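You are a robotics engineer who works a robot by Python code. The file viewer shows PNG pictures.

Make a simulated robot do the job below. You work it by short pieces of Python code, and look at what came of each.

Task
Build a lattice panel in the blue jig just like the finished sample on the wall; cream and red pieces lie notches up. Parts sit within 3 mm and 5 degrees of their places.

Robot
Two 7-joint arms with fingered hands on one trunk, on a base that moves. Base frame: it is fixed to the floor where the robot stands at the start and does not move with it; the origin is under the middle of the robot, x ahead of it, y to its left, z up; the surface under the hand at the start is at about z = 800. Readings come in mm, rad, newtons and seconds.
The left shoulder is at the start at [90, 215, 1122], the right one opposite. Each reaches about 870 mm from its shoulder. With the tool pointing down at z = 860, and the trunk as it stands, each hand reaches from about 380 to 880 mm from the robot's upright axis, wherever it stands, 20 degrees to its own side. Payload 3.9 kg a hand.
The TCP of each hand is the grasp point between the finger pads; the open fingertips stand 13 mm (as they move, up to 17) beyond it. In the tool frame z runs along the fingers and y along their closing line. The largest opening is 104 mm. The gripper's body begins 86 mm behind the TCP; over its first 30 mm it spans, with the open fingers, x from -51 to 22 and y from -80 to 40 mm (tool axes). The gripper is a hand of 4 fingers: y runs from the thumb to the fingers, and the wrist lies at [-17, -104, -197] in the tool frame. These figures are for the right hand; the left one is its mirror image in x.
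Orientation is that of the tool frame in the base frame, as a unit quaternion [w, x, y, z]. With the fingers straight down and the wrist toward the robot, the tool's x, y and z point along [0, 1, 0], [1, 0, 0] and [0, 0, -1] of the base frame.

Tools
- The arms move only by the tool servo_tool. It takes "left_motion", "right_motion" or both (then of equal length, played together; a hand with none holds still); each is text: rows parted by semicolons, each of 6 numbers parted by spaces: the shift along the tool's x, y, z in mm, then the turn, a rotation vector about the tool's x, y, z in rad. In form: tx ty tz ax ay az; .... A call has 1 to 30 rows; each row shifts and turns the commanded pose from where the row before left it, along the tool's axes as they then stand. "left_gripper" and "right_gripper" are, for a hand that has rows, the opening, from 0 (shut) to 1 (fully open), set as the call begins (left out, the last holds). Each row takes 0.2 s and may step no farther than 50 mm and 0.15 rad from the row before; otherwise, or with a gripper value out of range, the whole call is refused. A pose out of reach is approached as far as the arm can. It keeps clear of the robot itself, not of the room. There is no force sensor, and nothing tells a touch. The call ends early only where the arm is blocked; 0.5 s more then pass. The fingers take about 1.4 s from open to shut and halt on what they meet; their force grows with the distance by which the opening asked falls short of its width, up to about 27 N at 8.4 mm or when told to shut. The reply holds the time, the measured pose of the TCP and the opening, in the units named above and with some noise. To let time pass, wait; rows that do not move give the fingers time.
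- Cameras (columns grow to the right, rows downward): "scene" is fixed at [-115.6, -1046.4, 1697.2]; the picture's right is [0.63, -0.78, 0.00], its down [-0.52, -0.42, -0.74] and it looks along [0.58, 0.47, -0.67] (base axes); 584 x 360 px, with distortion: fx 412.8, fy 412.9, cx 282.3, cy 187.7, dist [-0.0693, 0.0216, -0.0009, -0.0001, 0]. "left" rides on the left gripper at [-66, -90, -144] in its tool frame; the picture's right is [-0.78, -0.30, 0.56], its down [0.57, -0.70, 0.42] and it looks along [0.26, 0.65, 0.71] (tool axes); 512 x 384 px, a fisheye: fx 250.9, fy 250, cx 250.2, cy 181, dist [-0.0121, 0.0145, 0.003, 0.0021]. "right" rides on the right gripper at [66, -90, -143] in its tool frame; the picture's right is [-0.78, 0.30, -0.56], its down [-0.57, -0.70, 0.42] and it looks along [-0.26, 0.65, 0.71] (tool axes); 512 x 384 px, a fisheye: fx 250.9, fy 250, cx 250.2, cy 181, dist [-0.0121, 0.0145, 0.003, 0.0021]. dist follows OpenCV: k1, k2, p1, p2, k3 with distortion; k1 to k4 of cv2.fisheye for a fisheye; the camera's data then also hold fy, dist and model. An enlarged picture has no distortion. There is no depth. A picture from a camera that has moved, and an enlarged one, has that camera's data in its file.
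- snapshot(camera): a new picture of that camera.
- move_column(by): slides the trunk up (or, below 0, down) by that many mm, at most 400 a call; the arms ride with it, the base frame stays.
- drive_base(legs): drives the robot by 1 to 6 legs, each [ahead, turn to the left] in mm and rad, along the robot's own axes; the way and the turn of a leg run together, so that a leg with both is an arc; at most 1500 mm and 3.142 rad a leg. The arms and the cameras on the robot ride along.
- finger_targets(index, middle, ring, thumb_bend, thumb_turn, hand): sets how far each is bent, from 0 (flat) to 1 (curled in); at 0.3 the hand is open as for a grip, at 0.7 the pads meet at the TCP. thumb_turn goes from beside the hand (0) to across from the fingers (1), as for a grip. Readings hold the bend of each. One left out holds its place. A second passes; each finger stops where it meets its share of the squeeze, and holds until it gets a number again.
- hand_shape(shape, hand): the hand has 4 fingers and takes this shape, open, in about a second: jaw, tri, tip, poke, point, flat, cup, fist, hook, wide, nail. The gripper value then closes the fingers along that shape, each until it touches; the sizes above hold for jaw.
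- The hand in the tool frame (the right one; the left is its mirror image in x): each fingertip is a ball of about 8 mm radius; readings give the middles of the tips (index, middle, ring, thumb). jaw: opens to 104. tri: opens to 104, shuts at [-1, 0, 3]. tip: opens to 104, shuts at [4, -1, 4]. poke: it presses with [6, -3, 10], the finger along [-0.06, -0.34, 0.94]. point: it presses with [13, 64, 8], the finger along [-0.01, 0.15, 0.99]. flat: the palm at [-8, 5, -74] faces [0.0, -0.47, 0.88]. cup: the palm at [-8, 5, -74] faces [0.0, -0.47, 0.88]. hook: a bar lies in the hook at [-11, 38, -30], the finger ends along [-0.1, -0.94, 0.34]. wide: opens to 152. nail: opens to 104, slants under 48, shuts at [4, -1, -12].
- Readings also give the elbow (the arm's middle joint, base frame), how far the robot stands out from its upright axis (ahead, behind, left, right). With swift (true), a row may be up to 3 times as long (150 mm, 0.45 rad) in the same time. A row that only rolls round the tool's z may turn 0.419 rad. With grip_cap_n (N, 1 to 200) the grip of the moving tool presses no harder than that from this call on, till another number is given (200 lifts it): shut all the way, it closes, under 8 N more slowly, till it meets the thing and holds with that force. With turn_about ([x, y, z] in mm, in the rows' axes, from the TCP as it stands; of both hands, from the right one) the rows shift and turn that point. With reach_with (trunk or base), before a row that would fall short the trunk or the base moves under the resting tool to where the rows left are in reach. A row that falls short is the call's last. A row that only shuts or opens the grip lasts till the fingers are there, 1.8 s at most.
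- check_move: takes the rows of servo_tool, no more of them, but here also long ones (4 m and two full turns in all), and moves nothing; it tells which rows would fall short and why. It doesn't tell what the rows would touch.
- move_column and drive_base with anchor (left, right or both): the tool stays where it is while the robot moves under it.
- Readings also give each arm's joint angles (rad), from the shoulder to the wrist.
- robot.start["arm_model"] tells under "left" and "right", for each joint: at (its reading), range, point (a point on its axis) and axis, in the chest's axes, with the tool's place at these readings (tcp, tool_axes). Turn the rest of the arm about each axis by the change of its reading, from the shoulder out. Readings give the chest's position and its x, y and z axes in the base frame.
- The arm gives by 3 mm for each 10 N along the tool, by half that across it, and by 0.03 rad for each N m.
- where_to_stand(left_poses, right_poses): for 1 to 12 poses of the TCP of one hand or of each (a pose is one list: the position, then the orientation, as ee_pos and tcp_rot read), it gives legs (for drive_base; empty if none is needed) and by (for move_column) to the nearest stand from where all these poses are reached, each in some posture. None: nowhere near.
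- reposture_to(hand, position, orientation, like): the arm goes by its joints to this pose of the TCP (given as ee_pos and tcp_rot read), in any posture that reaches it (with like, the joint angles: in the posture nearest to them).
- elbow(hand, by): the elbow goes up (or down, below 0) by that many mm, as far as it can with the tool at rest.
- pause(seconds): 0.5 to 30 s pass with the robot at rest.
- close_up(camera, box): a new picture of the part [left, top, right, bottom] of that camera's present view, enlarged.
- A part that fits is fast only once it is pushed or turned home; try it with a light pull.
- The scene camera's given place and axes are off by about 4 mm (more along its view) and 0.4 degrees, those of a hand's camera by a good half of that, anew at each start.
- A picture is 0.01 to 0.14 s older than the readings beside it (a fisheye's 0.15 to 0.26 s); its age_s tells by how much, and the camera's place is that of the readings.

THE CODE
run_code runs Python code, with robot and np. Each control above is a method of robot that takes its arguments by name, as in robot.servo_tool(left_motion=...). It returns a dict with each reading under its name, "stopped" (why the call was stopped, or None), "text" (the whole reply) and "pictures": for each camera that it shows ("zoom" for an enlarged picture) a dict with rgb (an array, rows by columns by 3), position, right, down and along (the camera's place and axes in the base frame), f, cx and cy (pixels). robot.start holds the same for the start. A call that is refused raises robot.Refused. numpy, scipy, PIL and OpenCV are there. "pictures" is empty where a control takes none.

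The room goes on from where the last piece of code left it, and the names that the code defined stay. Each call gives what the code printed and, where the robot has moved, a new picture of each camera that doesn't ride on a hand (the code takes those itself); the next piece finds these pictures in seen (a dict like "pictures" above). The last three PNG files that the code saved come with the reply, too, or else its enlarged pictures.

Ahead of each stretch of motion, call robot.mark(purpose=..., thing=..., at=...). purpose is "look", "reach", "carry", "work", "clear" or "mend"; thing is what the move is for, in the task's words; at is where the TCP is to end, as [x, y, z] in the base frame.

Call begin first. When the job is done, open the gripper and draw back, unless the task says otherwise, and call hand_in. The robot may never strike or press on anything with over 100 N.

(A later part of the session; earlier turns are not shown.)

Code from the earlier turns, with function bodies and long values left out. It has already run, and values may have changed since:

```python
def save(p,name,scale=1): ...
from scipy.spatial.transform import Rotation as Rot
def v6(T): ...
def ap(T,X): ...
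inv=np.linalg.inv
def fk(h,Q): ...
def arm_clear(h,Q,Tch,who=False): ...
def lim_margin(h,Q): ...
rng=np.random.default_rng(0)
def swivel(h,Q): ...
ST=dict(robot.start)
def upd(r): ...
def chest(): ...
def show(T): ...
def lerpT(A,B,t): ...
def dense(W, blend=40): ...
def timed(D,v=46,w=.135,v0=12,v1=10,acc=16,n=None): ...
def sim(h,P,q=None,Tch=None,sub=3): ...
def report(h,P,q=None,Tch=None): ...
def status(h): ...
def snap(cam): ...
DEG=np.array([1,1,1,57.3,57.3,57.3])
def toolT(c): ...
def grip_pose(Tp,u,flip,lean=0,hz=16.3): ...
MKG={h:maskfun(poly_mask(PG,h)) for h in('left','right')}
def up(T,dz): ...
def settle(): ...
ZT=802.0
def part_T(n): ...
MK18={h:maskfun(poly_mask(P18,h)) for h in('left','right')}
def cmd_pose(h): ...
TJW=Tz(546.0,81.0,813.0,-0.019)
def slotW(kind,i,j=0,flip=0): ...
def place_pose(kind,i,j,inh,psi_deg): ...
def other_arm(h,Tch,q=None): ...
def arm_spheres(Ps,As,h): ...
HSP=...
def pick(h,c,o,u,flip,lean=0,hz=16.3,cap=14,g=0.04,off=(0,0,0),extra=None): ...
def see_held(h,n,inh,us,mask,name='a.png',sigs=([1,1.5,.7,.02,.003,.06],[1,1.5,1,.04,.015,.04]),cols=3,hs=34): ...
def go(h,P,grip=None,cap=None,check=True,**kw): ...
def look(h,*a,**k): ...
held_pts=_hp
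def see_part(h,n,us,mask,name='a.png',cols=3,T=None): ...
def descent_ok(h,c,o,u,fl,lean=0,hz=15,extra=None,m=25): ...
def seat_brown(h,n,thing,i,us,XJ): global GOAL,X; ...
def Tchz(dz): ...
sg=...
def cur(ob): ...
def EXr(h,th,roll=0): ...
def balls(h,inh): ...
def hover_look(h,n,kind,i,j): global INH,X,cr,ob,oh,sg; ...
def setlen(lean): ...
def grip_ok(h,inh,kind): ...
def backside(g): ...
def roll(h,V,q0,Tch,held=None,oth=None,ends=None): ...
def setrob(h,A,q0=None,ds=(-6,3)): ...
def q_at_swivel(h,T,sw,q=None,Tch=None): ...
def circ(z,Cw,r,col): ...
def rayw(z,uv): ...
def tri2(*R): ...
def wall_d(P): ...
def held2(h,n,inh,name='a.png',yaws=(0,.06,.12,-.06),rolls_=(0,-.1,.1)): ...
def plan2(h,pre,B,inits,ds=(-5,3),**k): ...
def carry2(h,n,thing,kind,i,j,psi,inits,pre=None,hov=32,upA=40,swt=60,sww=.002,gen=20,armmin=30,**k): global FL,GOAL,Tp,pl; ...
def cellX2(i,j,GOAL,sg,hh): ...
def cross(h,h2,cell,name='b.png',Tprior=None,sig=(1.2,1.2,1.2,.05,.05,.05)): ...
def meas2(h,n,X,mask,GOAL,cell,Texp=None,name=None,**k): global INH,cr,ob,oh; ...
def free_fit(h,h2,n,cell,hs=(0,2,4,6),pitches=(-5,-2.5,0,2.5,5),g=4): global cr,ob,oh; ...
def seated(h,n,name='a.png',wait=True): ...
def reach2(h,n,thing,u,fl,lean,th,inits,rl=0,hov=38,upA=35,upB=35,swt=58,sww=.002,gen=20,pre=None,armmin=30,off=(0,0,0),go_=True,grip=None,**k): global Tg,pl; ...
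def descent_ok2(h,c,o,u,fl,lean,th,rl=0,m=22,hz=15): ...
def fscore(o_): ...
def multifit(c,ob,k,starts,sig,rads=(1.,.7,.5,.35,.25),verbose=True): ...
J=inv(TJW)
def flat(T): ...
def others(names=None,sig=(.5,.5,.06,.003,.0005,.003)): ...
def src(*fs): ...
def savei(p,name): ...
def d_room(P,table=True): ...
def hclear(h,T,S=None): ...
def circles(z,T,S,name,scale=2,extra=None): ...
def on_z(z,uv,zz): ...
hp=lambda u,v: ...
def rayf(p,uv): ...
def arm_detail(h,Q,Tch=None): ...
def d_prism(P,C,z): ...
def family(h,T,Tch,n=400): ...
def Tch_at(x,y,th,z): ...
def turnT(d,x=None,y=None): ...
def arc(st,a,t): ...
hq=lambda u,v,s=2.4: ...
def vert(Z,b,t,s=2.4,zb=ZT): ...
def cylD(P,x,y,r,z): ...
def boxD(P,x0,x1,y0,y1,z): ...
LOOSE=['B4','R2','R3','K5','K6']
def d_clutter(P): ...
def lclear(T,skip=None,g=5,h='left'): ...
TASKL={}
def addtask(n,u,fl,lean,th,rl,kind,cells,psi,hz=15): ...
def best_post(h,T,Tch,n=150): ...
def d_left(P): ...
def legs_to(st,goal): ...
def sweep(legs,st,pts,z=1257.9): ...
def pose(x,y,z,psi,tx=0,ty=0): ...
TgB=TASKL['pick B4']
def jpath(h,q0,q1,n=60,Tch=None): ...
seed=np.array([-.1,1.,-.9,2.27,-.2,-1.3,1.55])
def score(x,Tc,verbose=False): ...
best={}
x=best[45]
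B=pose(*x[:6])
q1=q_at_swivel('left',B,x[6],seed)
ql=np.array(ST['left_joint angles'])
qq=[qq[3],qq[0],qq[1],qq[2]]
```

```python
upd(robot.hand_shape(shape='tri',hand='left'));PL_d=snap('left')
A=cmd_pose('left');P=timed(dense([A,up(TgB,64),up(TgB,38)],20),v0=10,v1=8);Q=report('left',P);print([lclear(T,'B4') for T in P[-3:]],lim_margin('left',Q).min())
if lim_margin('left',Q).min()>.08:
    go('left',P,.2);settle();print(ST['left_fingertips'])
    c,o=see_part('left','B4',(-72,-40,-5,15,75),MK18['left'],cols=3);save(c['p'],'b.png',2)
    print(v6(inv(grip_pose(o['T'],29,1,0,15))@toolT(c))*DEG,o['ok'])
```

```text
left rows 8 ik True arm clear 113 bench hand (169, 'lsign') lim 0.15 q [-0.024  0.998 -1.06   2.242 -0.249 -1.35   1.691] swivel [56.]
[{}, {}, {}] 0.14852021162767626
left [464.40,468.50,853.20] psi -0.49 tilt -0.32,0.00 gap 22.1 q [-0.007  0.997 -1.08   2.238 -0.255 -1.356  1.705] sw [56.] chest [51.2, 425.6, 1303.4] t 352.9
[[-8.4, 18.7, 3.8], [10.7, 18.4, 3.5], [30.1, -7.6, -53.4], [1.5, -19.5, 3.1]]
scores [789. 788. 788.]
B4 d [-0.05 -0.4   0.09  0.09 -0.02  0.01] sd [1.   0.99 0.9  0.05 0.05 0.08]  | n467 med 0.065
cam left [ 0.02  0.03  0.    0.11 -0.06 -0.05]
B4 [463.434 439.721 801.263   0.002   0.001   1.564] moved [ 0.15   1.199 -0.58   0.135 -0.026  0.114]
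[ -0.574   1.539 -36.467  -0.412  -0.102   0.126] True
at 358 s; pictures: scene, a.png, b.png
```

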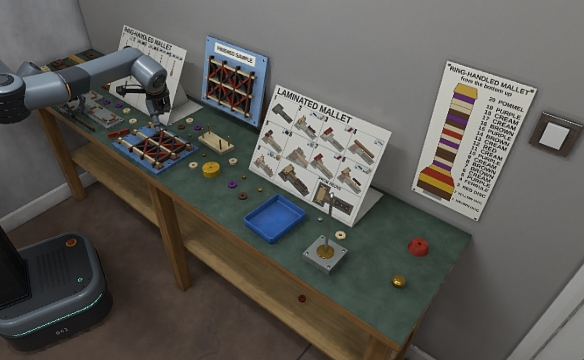

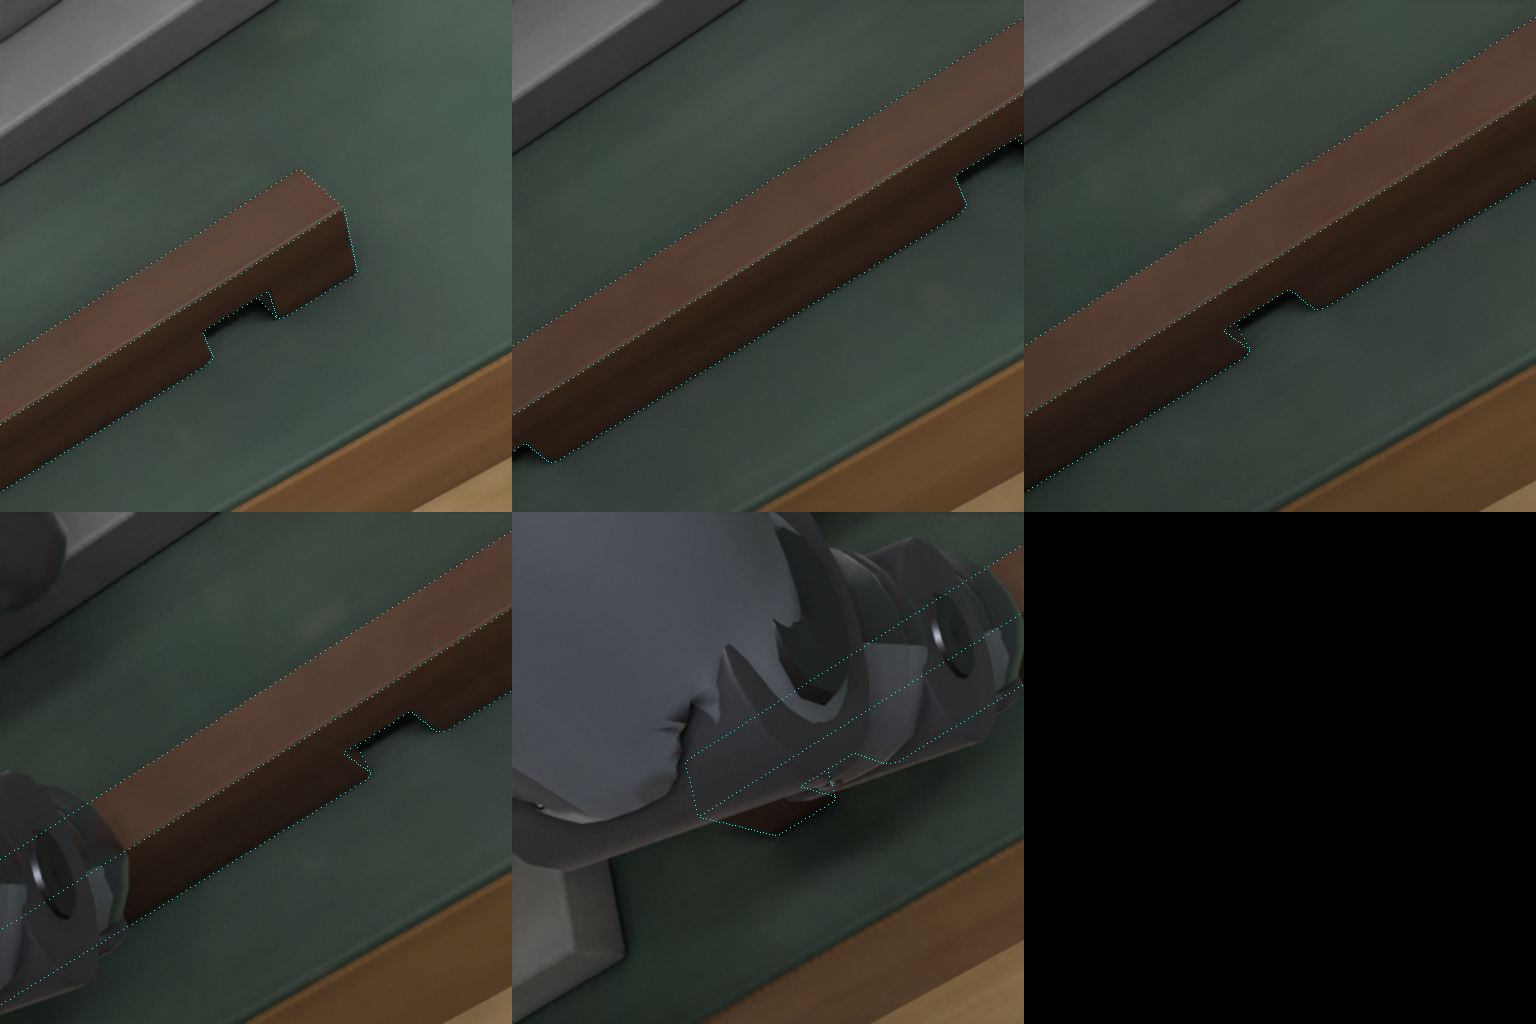

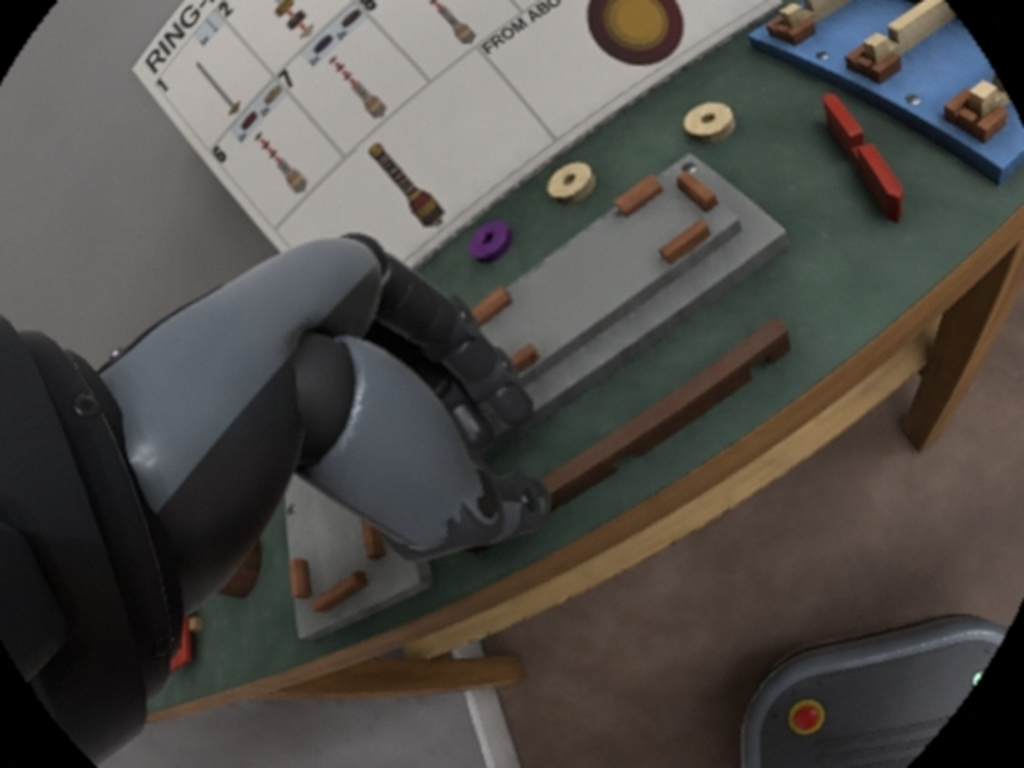

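```python
if descent_ok('left',c,o,29,1):
    inh0=pick('left',c,o,29,1,0,hz=15,cap=9,g=0.0);settle()
    c,o,INH=see_held('left','B4',inh0,(-72,-40,-5,15),MKG['left']);print(ap(inv(INH),np.array(ST['left_fingertips'])).round(1))
```

```text
left rows 3 ik True arm clear 78 bench hand (176, 'lsign') lim 0.32 q [-0.012  0.956 -1.11   2.118 -0.292 -1.279  1.743] swivel [56.]
left [463.60,467.80,816.60] psi -0.65 tilt 0.41,0.08 gap 19.1 q [-0.014  0.949 -1.101  2.122 -0.286 -1.285  1.726] sw [55.] chest [51.2, 425.5, 1303.4] t 361.1
left [464.40,467.30,817.50] psi -0.65 tilt 0.41,0.08 gap 1.3 q [-0.014  0.949 -1.101  2.122 -0.284 -1.285  1.726] sw [55.] chest [51.2, 425.5, 1303.4] t 362.6
[[-6.8, 6.5, 4.3], [11.2, 7.6, 4.0], [29.6, -7.4, -55.7], [0.0, -14.0, 3.4]]
scores [756. 758.]
B4 d [ 0.03  0.12  0.2   0.06 -0.08  0.06] sd [0.02 0.06 0.09 0.1  0.14 0.1 ]  | n365 med 0.031
cam left [ 0.  0.  0.  0.  0. -0.]
in hand change [ 0.21   3.189 -0.289  4.617 -0.32  -0.731] grip point [ 0.131 -1.807  2.683]
[[22.2 -8.5 11.6]
 [40.2 -9.3 11.9]
 [59.2 10.  76.9]
 [29.1 10.1 10.7]]
at 367 s; pictures: scene, a.png
```

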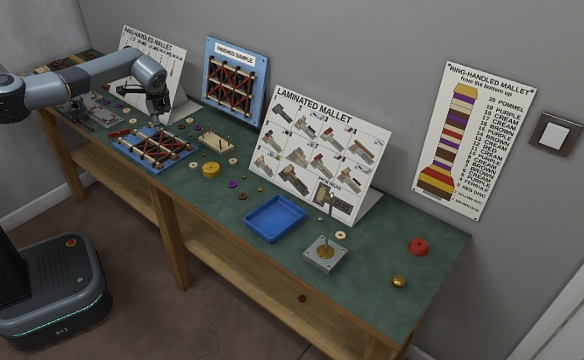

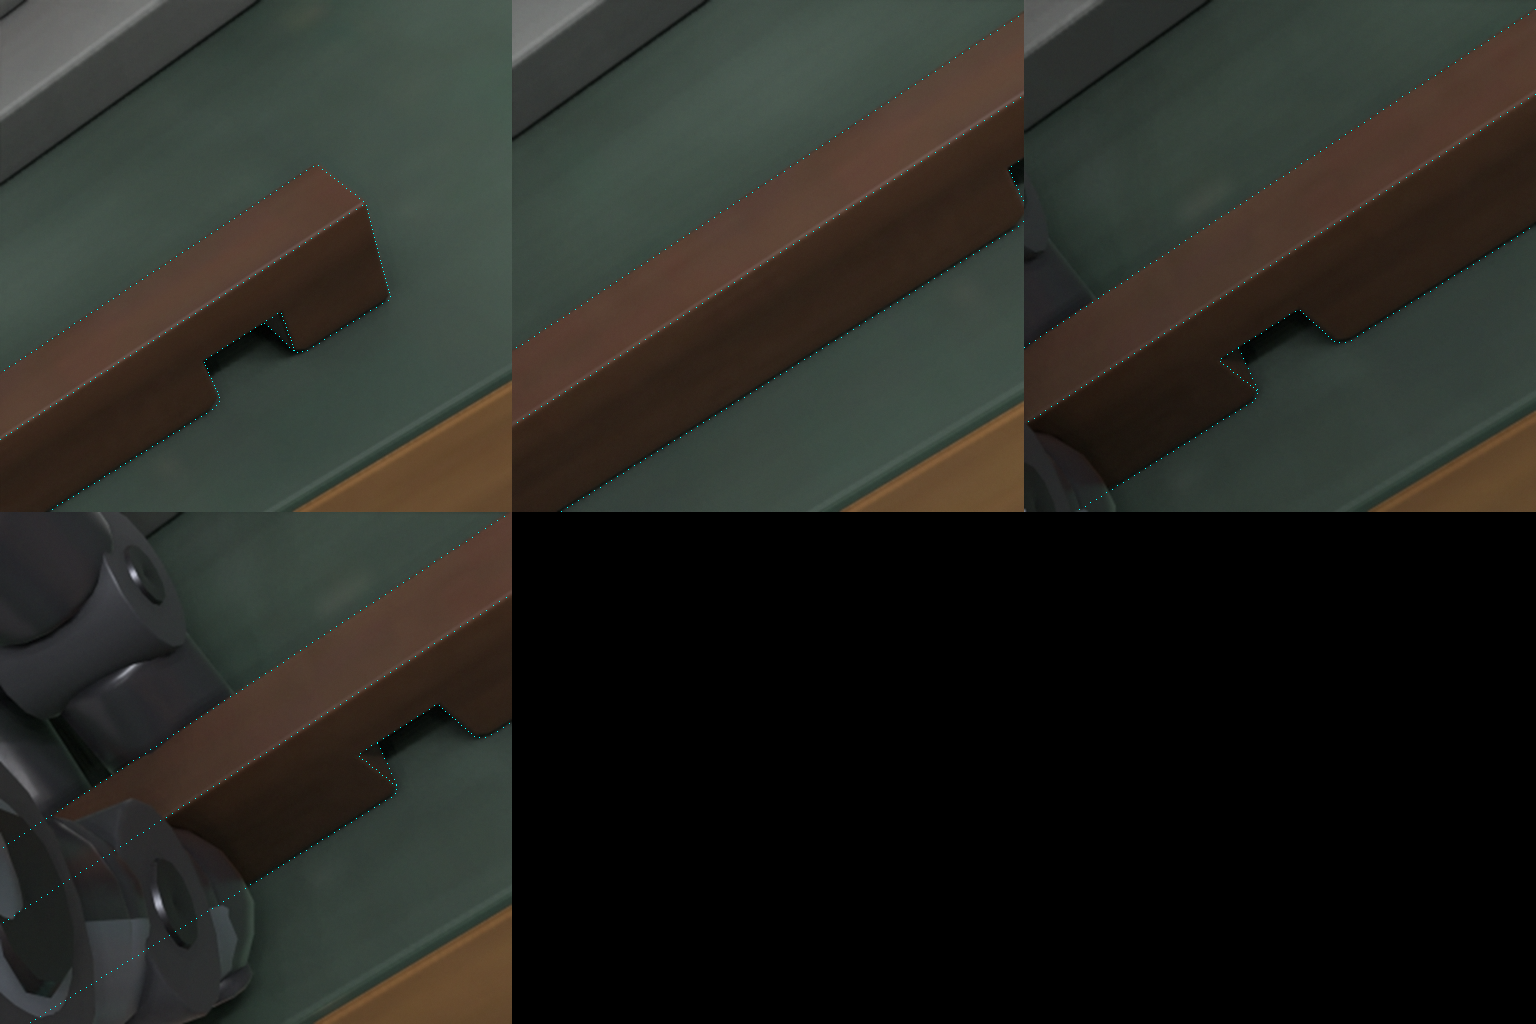

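```python
def self_clear(h,Q,Ts):
    Po,ro=other_arm(h,chest());p_,R_,Ps,As=fk(h,Q);S,r=arm_spheres(Ps,As,h);P=ap(chest(),S.reshape(-1,3));r=np.tile(r,len(Q))
    H=np.concatenate([ap(T,HSP[:,:3]*([1,1,1] if h=='right' else[-1,1,1])) for T in Ts]);P=np.r_[P,H];r=np.r_[r,np.tile(HSP[:,3],len(Ts))]
    return float((np.linalg.norm(P[:,None]-Po[None],axis=-1)-r[:,None]-ro[None]).min())
def check(h,P,held=None,skip=None):
    Q=sim(h,P,np.array(ST[h+'_joint angles']),chest(),sub=2)[0];D=dense(list(P),0) if False else [lerpT(P[k],P[k+1],t) for k in range(len(P)-1) for t in(0,.5)]+[P[-1]];out={}
    for k,T in enumerate(D):
        for n,v in lclear(T,skip,h=h).items():
            if n not in('table','blue') and v[0]<out.get(n,(99,))[0]:out[n]=(v[0],k/2)
    hd={}
    if held is not None:
        for k,T in enumerate(D):
            Pn=ap(T,held);d=dict(d_room(Pn,False));d.update(d_left(Pn));d['panel']=boxD(Pn,460,635,-35,198,832)
            for n in LOOSE:
                if n!=skip:d[n]=d_prism(Pn,ap(part_T(n),np.array([[-1,-1,0],[1,-1,0],[1,1,0],[-1,1,0]])*[84 if n[0]=='B' else 41,4,0]),ZT+17.5)
            for n,v in d.items():
                if v.min()<min(40,hd.get(n,(99,))[0]):hd[n]=(round(float(v.min())),k/2)
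    r=dict(rows=len(P)-1,arm=round(float(arm_clear(h,Q,chest()).min())),lim=round(float(lim_margin(h,Q).min()),2),other=round(self_clear(h,Q,D)),sw=np.degrees(swivel(h,Q[[0,len(Q)//2,-1]])).round().tolist(),q=Q[-1].round(2).tolist(),hand=out,held=hd);print(r);return r
Tp,FL=place_pose('B',1.5,0,INH,-90);GOAL=slotW('B',1.5,0,FL);A=cmd_pose('left');print(show(Tp))
def via(A,B,t,z,dx=0,dy=0):
    T=lerpT(A,B,t);T[:3,3]+=[dx,dy,0];T[2,3]=z;return T
P=timed(dense([A,up(A,30),via(A,Tp,.12,875,6),via(A,Tp,.85,890),up(Tp,52),up(Tp,30)],25),v0=7,v1=8);r=check('left',P,held_pts('B',INH),'B4')
if r['lim']>.08 and r['arm']>30 and r['other']>50 and min(v[0] for v in r['held'].values())>15:
    robot.mark(purpose='carry',thing='fourth brown bar',at=[float(v) for v in Tp[:3,3]]);go('left',P);settle();pl=dict(P=P);LOOSE.remove('B4')
    Xh=list(ap(up(GOAL,30),[[u,0,9] for u in(-72,-40,-5,15)]));XJ=[[-68,102,10],[68,102,10],[0,102,10],[0,34,10],[-68,34,10]]
    cr,ob=look('left',Xh+list(ap(TJW,XJ)),'B4',INH,others(),mask=MKG['left'],Texp=P[-1]);oh=ob[-1];print(v6(inv(GOAL)@oh['T'])*DEG)
```

```text
[576.81,180.85,829.12] psi -90.34 tilt -4.61,-0.35
{'rows': 16, 'arm': 89, 'lim': 0.27, 'other': 141, 'sw': [56.0, 70.0, 94.0], 'q': [1.09, 0.61, -1.54, 1.44, 1.41, -0.41, -0.19], 'hand': {'grey': (6.5, 0.0)}, 'held': {'grey': (26, 1.0), 'panel': (14, 16.0), 'blue': (32, 16.0)}}
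at 370 s; pictures: scene
```

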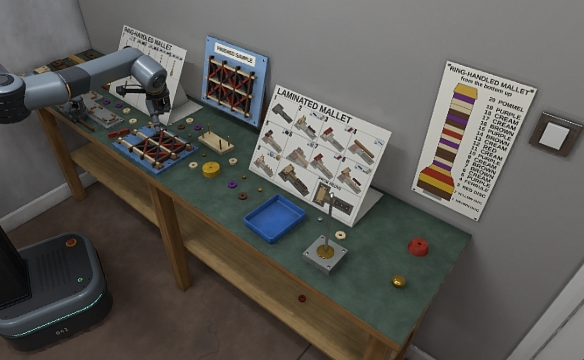

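```python
robot.mark(purpose='carry',thing='fourth brown bar',at=[float(v) for v in Tp[:3,3]]);go('left',P);settle();pl=dict(P=P);LOOSE.remove('B4')
Xh=list(ap(up(GOAL,30),[[u,0,9] for u in(-72,-40,-5,15)]));XJ=[[-68,102,10],[68,102,10],[0,102,10],[0,34,10],[-68,34,10]]
cr,ob=look('left',Xh+list(ap(TJW,XJ)),'B4',INH,others(),mask=MKG['left'],Texp=P[-1]);oh=ob[-1];print(v6(inv(GOAL)@oh['T'])*DEG)
```

```text
left [575.30,180.90,859.50] psi -90.34 tilt -4.70,-0.10 gap 1.5 q [ 1.101  0.616 -1.55   1.454  1.389 -0.403 -0.164] sw [95.] chest [51.8, 426.4, 1302.1] t 374.4
scores [1249. 1248.]
J d [ 0. -0. -0. -0. -0. -0.] sd [0. 0. 0. 0. 0. 0.]  | n1010 med 0.044
C1 d [ 0.17  0.2  -0.    0.03  0.01 -0.06] sd [0.06 0.28 0.06 0.16 0.03 0.13]  | n32 med 0.066
C2 d [-0.13 -0.18  0.08 -0.03  0.01 -0.04] sd [0.05 0.03 0.05 0.08 0.03 0.02]  | n526 med 0.035
C3 d [-0.02  0.04  0.02  0.24  0.01 -0.01] sd [0.05 0.03 0.05 0.08 0.02 0.01]  | n560 med 0.048
B1 d [ 0.09  0.2   0.01  0.1   0.   -0.02] sd [0.05 0.14 0.06 0.15 0.03 0.08]  | n36 med 0.026
B2 d [0.04 0.88 0.04 0.35 0.02 0.46] sd [0.02 0.06 0.05 0.11 0.03 0.04]  | n290 med 0.034
B3 d [0. 0. 0. 0. 0. 0.] sd [0.5  0.5  0.06 0.17 0.03 0.17] 
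R4 d [ 0.69  0.22  0.02  0.15  0.03 -0.06] sd [0.09 0.15 0.1  0.19 0.11 0.24]  | n40 med 0.044
K2 d [-0.54  0.16 -0.05  0.12  0.07 -0.04] sd [0.14 0.07 0.1  0.19 0.1  0.12]  | n56 med 0.068
R5 d [0. 0. 0. 0. 0. 0.] sd [0.6  0.6  0.1  0.29 0.11 0.69] 
R6 d [ 0.  0.  0.  0.  0. -0.] sd [0.6  0.6  0.1  0.29 0.11 0.69] 
K4 d [ 0.  0.  0.  0.  0. -0.] sd [0.6  0.6  0.1  0.29 0.11 0.69] 
K3 d [0. 0. 0. 0. 0. 0.] sd [0.6  0.6  0.1  0.29 0.11 0.69] 
R1 d [-0.05  0.57 -0.08 -0.04 -0.3   0.44] sd [0.1  0.09 0.09 0.16 0.07 0.06]  | n80 med 0.042
K1 d [-0.27  0.31 -0.02  0.43 -0.02  0.55] sd [0.11 0.09 0.1  0.21 0.1  0.11]  | n57 med 0.046
B4 d [-0.   -0.07 -0.29 -0.02  0.26 -0.12] sd [0.02 0.06 0.09 0.09 0.12 0.08]  | n566 med 0.027
cam left [-0.37  0.07  0.16 -0.02  0.14 -0.05]
in hand change [ 0.35  -0.391 -1.769 -0.514 -1.47  -0.618]
tool vs expected [ 0.226  0.189  0.015  0.142  0.065 -0.014]
[ 0.597 -0.544 28.202 -0.371 -1.531 -0.602]
at 382 s; pictures: scene, a.png
```

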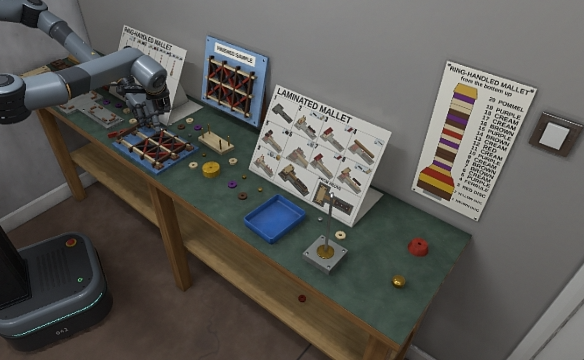

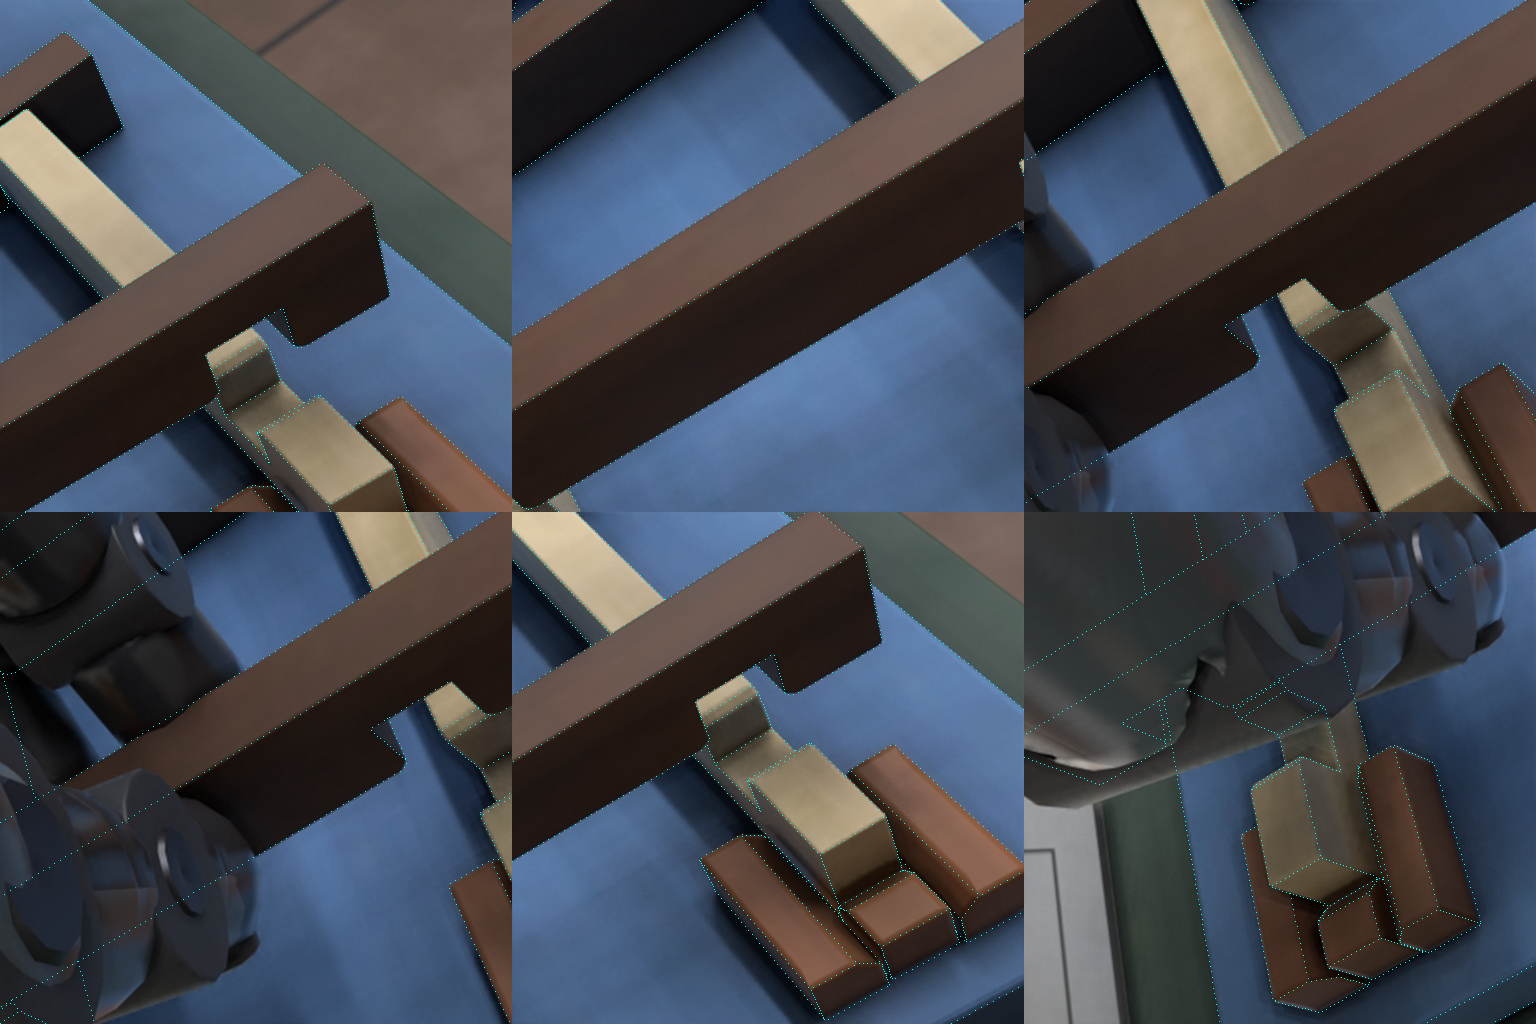

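```python
r=seat_brown('left','B4','fourth brown bar',1.5,(-72,-40,-5),[[-68,112,8],[0,112,8],[68,112,8],[-34,34,10]]);print(r)
```

```text
notches [[-68.4, 101.96], [-0.12, 102.37], [67.98, 102.46]]
left [575.50,181.50,840.70] psi -89.24 tilt -4.12,-1.86 gap 2.8 q [ 1.079  0.576 -1.539  1.386  1.463 -0.407 -0.232] sw [94.] chest [51.8, 426.0, 1302.1] t 384.9
scores [848. 851.]
in hand change [ 0.082  0.55   0.805  1.002 -0.027  0.463]
tool vs expected [ 0.167  0.242  0.316  0.003 -0.135 -0.021]
part vs slot [ 0.209  0.285 12.57   1.002  0.108  0.473] ends [[0.21, -0.28, 12.69], [0.21, 0.85, 12.45]]
left [576.00,180.60,829.40] psi -89.92 tilt -5.39,-1.72 gap 1.0 q [ 1.052  0.557 -1.527  1.347  1.501 -0.389 -0.309] sw [94.] chest [51.9, 426.1, 1302.1] t 393.6
scores [576. 745.]
in hand change [ 0.074  1.091  0.276  1.878 -0.303 -0.316]
tool vs expected [ 0.406  0.102  0.22  -0.042  0.114  0.037]
part vs slot [ 0.507  0.977  0.792  1.837 -0.422 -0.34 ] ends [[0.51, 1.39, 0.3], [0.5, 0.57, 1.29]]
[[-7.5, 17.5, 4.2], [11.1, 17.6, 4.1], [29.9, -7.0, -54.4], [-0.7, -18.6, 2.9]]
J d [ 0. -0.  0. -0.  0.  0.] sd [0. 0. 0. 0. 0. 0.]  | n1121 med 0.041
C1 d [ 0.  0.  0.  0.  0. -0.] sd [0.5  0.5  0.06 0.17 0.03 0.17] 
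C2 d [-0.18 -0.16  0.03 -0.06  0.   -0.  ] sd [0.06 0.04 0.05 0.09 0.03 0.02]  | n266 med 0.028
C3 d [-0.56  0.07 -0.03  0.28  0.01 -0.13] sd [0.06 0.04 0.05 0.08 0.03 0.02]  | n314 med 0.031
B1 d [ 0.    0.43 -0.01 -0.06 -0.   -0.03] sd [0.5  0.18 0.06 0.17 0.03 0.17]  | n5 med 0.027
B2 d [-0.01 -0.03 -0.    0.31 -0.   -0.16] sd [0.02 0.08 0.05 0.12 0.03 0.05]  | n134 med 0.042
B3 d [0. 0. 0. 0. 0. 0.] sd [0.5  0.5  0.06 0.17 0.03 0.17] 
R4 d [ 0. -0.  0.  0.  0. -0.] sd [0.6  0.6  0.1  0.29 0.11 0.69] 
K2 d [0. 0. 0. 0. 0. 0.] sd [0.6  0.6  0.1  0.29 0.11 0.69] 
R5 d [0. 0. 0. 0. 0. 0.] sd [0.6  0.6  0.1  0.29 0.11 0.69] 
R6 d [ 0.  0.  0.  0.  0. -0.] sd [0.6  0.6  0.1  0.29 0.11 0.69] 
K4 d [ 0.  0.  0.  0.  0. -0.] sd [0.6  0.6  0.1  0.29 0.11 0.69] 
K3 d [0. 0. 0. 0. 0. 0.] sd [0.6  0.6  0.1  0.29 0.11 0.69] 
R1 d [-0.01  0.1  -0.04 -0.11 -0.13 -0.25] sd [0.12 0.11 0.09 0.18 0.09 0.1 ]  | n93 med 0.037
K1 d [-0.63  0.11 -0.02  0.42 -0.04 -0.11] sd [0.13 0.12 0.09 0.2  0.1  0.12]  | n80 med 0.037
B4 d [ 0.1  -0.06  0.08  0.74 -0.36  0.13] sd [0.02 0.12 0.16 0.13 0.19 0.14]  | n329 med 0.030
cam left [-0.29  0.12  0.14  0.03  0.1  -0.  ]
C1 [67.89  0.46] 89.95; C2 [-0.29  0.55] -90.02; C3 [-68.37   0.52] -90.12; B1 [ -0.27 -34.08] 0.2; B2 [-0.44 34.57] 0.1; B3 [  -0.19 -101.99] 179.84; R4 [33.39  0.63] 45.15; K2 [33.54 -0.08] -45.44; R5 [ 33.75 -68.18] 134.75; R6 [-34.59 -67.55] -43.85; K4 [ 33.83 -67.78] -135.56; K3 [-34.49 -68.01] 45.01; R1 [-35.27   0.69] 45.67; K1 [-34.69   0.3 ] -45.18; B4 [ -0.21 102.29] 0.21; 
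True
at 406 s; pictures: scene, a.png
```

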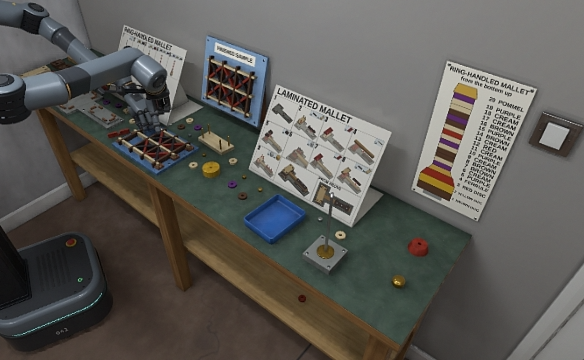

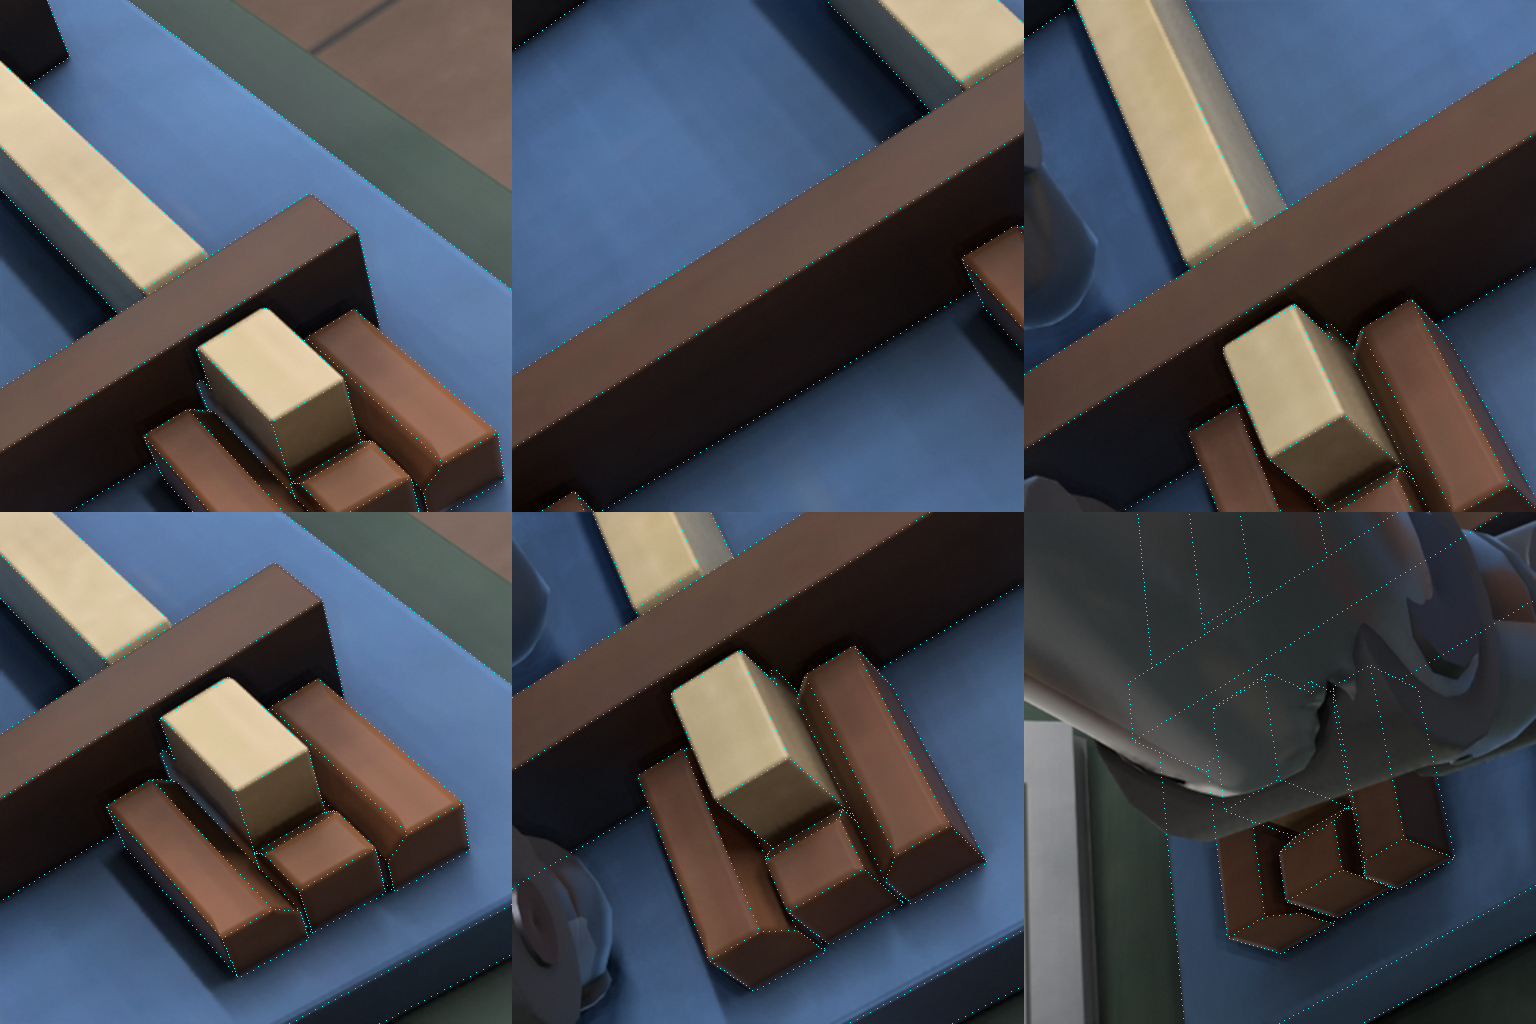

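```python
Tg=grip_pose(part_T('R2'),11,1,13,15)@EXr('left',24,-4);A=cmd_pose('left');H=up(Tg,52)
P=timed(dense([A,up(A,16),up(A,40),via(A,H,.75,875),H],14),v0=7,v1=8);r=check('left',P,None,'R2');print(show(Tg),lclear(Tg,'R2'))
if r['lim']>.1 and r['arm']>30:
    robot.mark(purpose='reach',thing='fifth red diagonal',at=[float(v) for v in Tg[:3,3]]);go('left',P);settle();setlen(13)
    c,o=see_part('left','R2',(-30,-8,14),MK18['left']);print(o['ok'])
    upd(robot.hand_shape(shape='tip',hand='left'));print(ST['left_fingertips'])
```

```text
{'rows': 6, 'arm': 84, 'lim': 0.64, 'other': 143, 'sw': [94.0, 84.0, 79.0], 'q': [0.73, 0.89, -1.4, 1.87, 0.5, -0.42, 0.29], 'hand': {}, 'held': {}}
[524.95,254.28,817.41] psi -90.82 tilt -8.81,10.35 {'blue': (11.9, 2), 'table': (1.5, 5)}
left [526.50,253.60,869.80] psi -91.03 tilt -8.63,10.53 gap 17.5 q [ 0.73   0.887 -1.389  1.874  0.524 -0.426  0.267] sw [79.] chest [52.0, 425.9, 1302.1] t 410.9
scores [913. 913. 914.]
R2 d [-0.14 -0.36  0.06  0.1  -0.03  0.01] sd [0.98 0.99 0.91 0.05 0.05 0.08]  | n516 med 0.055
cam left [ 0.    0.03  0.    0.09 -0.01 -0.11]
R2 [510.59  256.399 800.942   0.002  -0.001  -0.412] moved [-0.458 -1.991 -0.901  0.109 -0.031 -0.067]
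True
[[-12.5, 55.3, 3.5], [11.2, -3.4, -41.5], [30.1, -6.8, -54.0], [-0.1, -58.9, 0.8]]
at 417 s; pictures: scene, a.png
```

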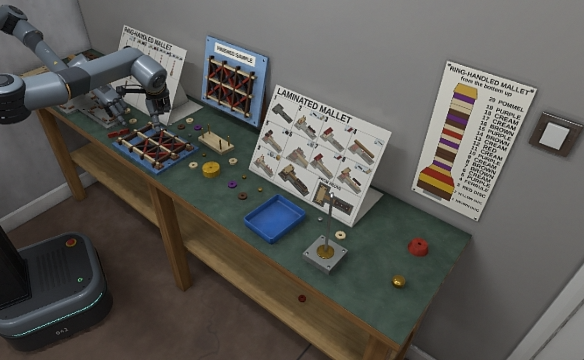

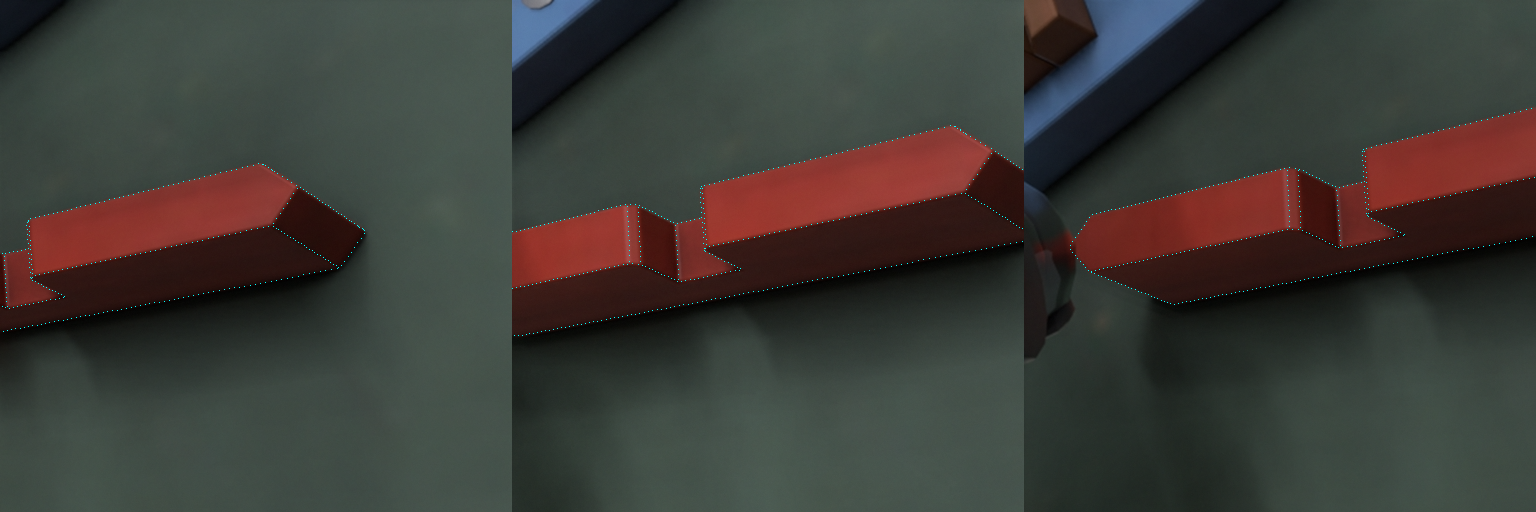

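```python
Tt=toolT(c);Tg=grip_pose(o['T'],11.2,1,13,15.2)@EXr('left',24,-4);d=Tt[2,3]-Tg[2,3]
P=[Tt]+[lerpT(Tt,up(Tg,d-18),t) for t in np.linspace(0,1,7)[1:]]+[up(Tg,z) for z in np.array([.82,.58,.34,.14,0])*(d-18)]
go('left',P,.18);print(ST['left_fingertips'])
upd(robot.servo_tool(left_motion='0 0 0 0 0 0',left_gripper=0.0,grip_cap_n=9));settle();INH=inv(Tg)@o['T'];VIS=1
INH=held2('left','R2',INH);print(ST['left_fingertips'],ST['left_finger_gap'],grip_ok('left',INH,'R'))
```

```text
left [521.60,252.10,815.20] psi -91.01 tilt -8.52,10.41 gap 17.3 q [ 0.648  0.782 -1.395  1.714  0.456 -0.351  0.237] sw [75.] chest [51.8, 426.1, 1302.1] t 422.2
[[-7.9, 13.5, 3.7], [10.8, -3.3, -46.9], [30.3, -7.0, -55.3], [-0.3, -14.7, 2.2]]
[560. 560. 557. 558. 555. 558. 558. 557. 557. 555. 186. 558.] n 288 0.05 change [ 0.763  2.075  2.743 -0.932  0.371 -5.98 ] balls [[11.5, -8.7, 9.0], [8.7, 10.2, 8.8]] normal [ 0.494 -0.869 -0.03 ] sd [0.13 0.06 0.13 0.09 0.09 0.06]
[[-6.7, 7.1, 4.0], [10.6, -3.3, -56.6], [29.8, -5.0, -63.7], [0.3, -10.7, 2.9]] 2.8 True
at 427 s; pictures: scene, a.png
```

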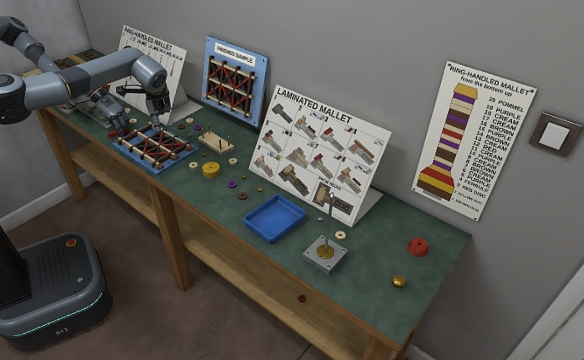

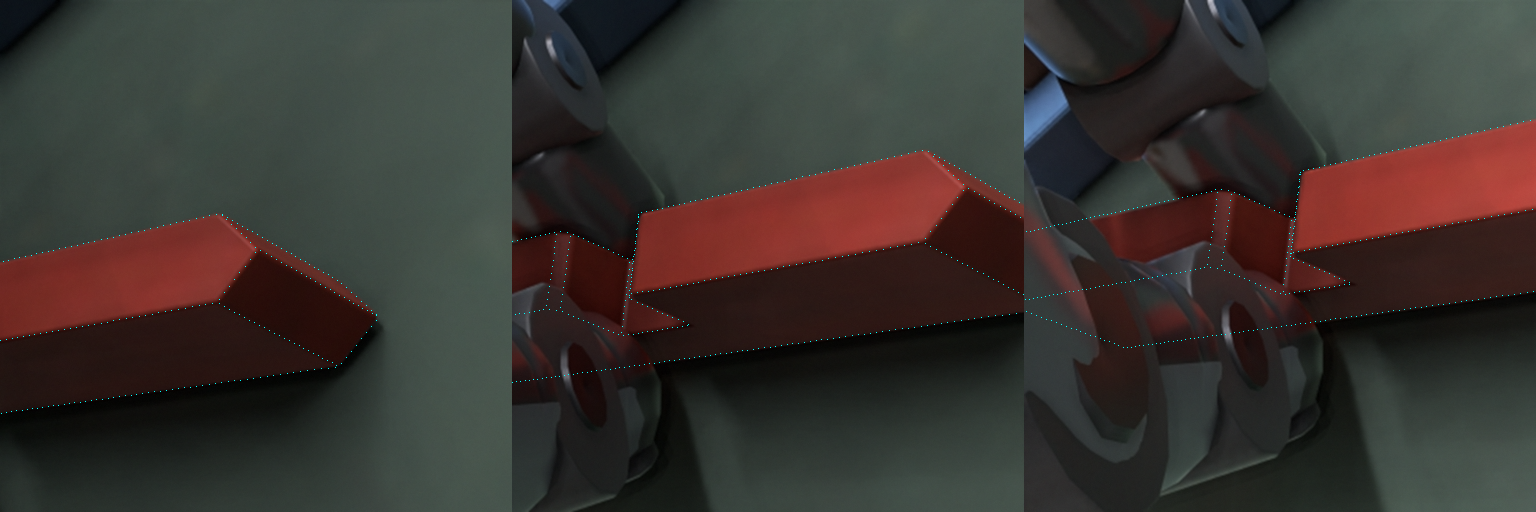

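```python
Tp,FL=place_pose('R',.5,1,INH,-111);GOAL=slotW('R',.5,1,FL);A=cmd_pose('left');print(show(Tp))
P=timed(dense([A,up(A,20),up(A,58),up(Tp,54),up(Tp,32)],20),v0=7,v1=8);r=check('left',P,held_pts('R',INH),'R2')
if r['lim']>.1 and r['arm']>30 and r['other']>50 and min(v[0] for v in r['held'].values())>12:
    robot.mark(purpose='carry',thing='fifth red diagonal',at=[float(v) for v in Tp[:3,3]]);go('left',P);settle();pl=dict(P=P);LOOSE.remove('R2')
    hover_look('left','R2','R',.5,1);print(balls('left',INH),sg,ST['left_finger_gap'])
    print([(o_['name'],(v6(J@o_['T'])*DEG).round(2).tolist(),o_['n'],round(o_['med'],3)) for o_ in ob if o_['n']>30])
```

```text
[590.84,139.67,826.92] psi -107.48 tilt -8.13,11.10
{'rows': 8, 'arm': 64, 'lim': 0.69, 'other': 109, 'sw': [75.0, 111.0, 101.0], 'q': [1.18, 0.48, -1.56, 1.24, 1.86, -0.38, -0.89], 'hand': {}, 'held': {'blue': (26, 0.5), 'panel': (16, 8.0)}}
left [591.20,139.60,857.30] psi -107.34 tilt -8.21,10.89 gap 4.0 q [ 1.159  0.475 -1.529  1.236  1.829 -0.393 -0.887] sw [99.] chest [52.0, 426.5, 1301.8] t 433.2
[622. 622. 621. 622. 621. 622. 621. 621. 621.] n 269 0.034 change [ 0.275 -0.835 -0.363  1.934 -0.419  3.03 ] balls [[10.9, -8.2, 9.5], [9.8, 11.6, 9.2]] normal [ 0.454 -0.888 -0.075] sd [0.14 0.07 0.14 0.11 0.09 0.07]
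J n1500 0.054; C1 n282 0.033; C2 n679 0.041; C3 n412 0.036; B1 n198 0.031; B2 n157 0.038; B3 n210 0.029; R4 n54 0.031; K2 n65 0.042; R5 n46 0.040; R6 n271 0.045; K4 n50 0.045; K3 n234 0.037; R1 n162 0.051; K1 n98 0.041; B4 n404 0.037; R2 n390 0.041;
in hand change [-0.138 -0.109 -0.356  0.032  0.503 -0.2  ] sd [0.109 0.059 0.115 0.088 0.074 0.059]
tool vs expected [ 2.092  0.692  0.545 -0.002 -0.124 -0.12 ]
vs slot [ 2.353 -0.567 31.272  1.867  0.203  2.935] {'C1': 0.1, 'C2': -0.1, 'C3': 0.3, 'B1': 0.0, 'B2': 0.4, 'B3': 0.0, 'K2': 0.2, 'R6': 0.5, 'K3': -0.3, 'R1': 0.1, 'K1': 0.7, 'B4': 0.1}
[[10.9, -8.2, 9.5], [9.8, 11.6, 9.2]] 1.0 4.0
[('J', [-0.0, 0.0, 0.0, -0.0, 0.0, 0.0], 1500, 0.054), ('C1', [67.79, -0.03, 0.81, 0.08, 0.08, 90.03], 282, 0.033), ('C2', [-0.22, 0.54, 0.85, -0.1, 0.12, -90.0], 679, 0.041), ('C3', [-68.26, 0.46, 0.78, 0.23, -0.24, -90.08], 412, 0.036), ('B1', [-0.36, -34.01, 0.78, 0.04, -0.01, 0.04], 198, 0.031), ('B2', [0.12, 34.55, 0.83, 0.36, 0.0, 0.1], 157, 0.038), ('B3', [-0.28, -101.87, 0.81, 0.01, 0.06, 179.94], 210, 0.029), ('R4', [33.49, 0.59, 0.81, -0.02, -0.02, 45.37], 54, 0.031), ('K2', [33.58, -0.01, 0.76, 0.23, 0.01, -45.35], 65, 0.042), ('R5', [34.04, -67.79, 0.75, -0.03, -0.32, 135.43], 46, 0.04), ('R6', [-34.59, -68.15, 0.9, 0.31, -0.47, -44.85], 271, 0.045), ('K4', [34.06, -67.27, 0.81, 0.04, -0.14, -135.61], 50, 0.045), ('K3', [-34.4, -67.97, 0.77, -0.16, -0.3, 45.25], 234, 0.037), ('R1', [-35.17, 0.59, 0.77, 0.18, -0.24, 45.89], 162, 0.051), ('K1', [-34.91, 0.47, 0.66, 0.82, 0.03, -45.67], 98, 0.041), ('B4', [-0.06, 101.93, 0.79, 0.12, -0.02, 0.03], 404, 0.037), ('R2', [35.26, 65.94, 32.07, 1.84, -0.54, -42.06], 390, 0.041)]
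at 446 s; pictures: scene, a.png
```

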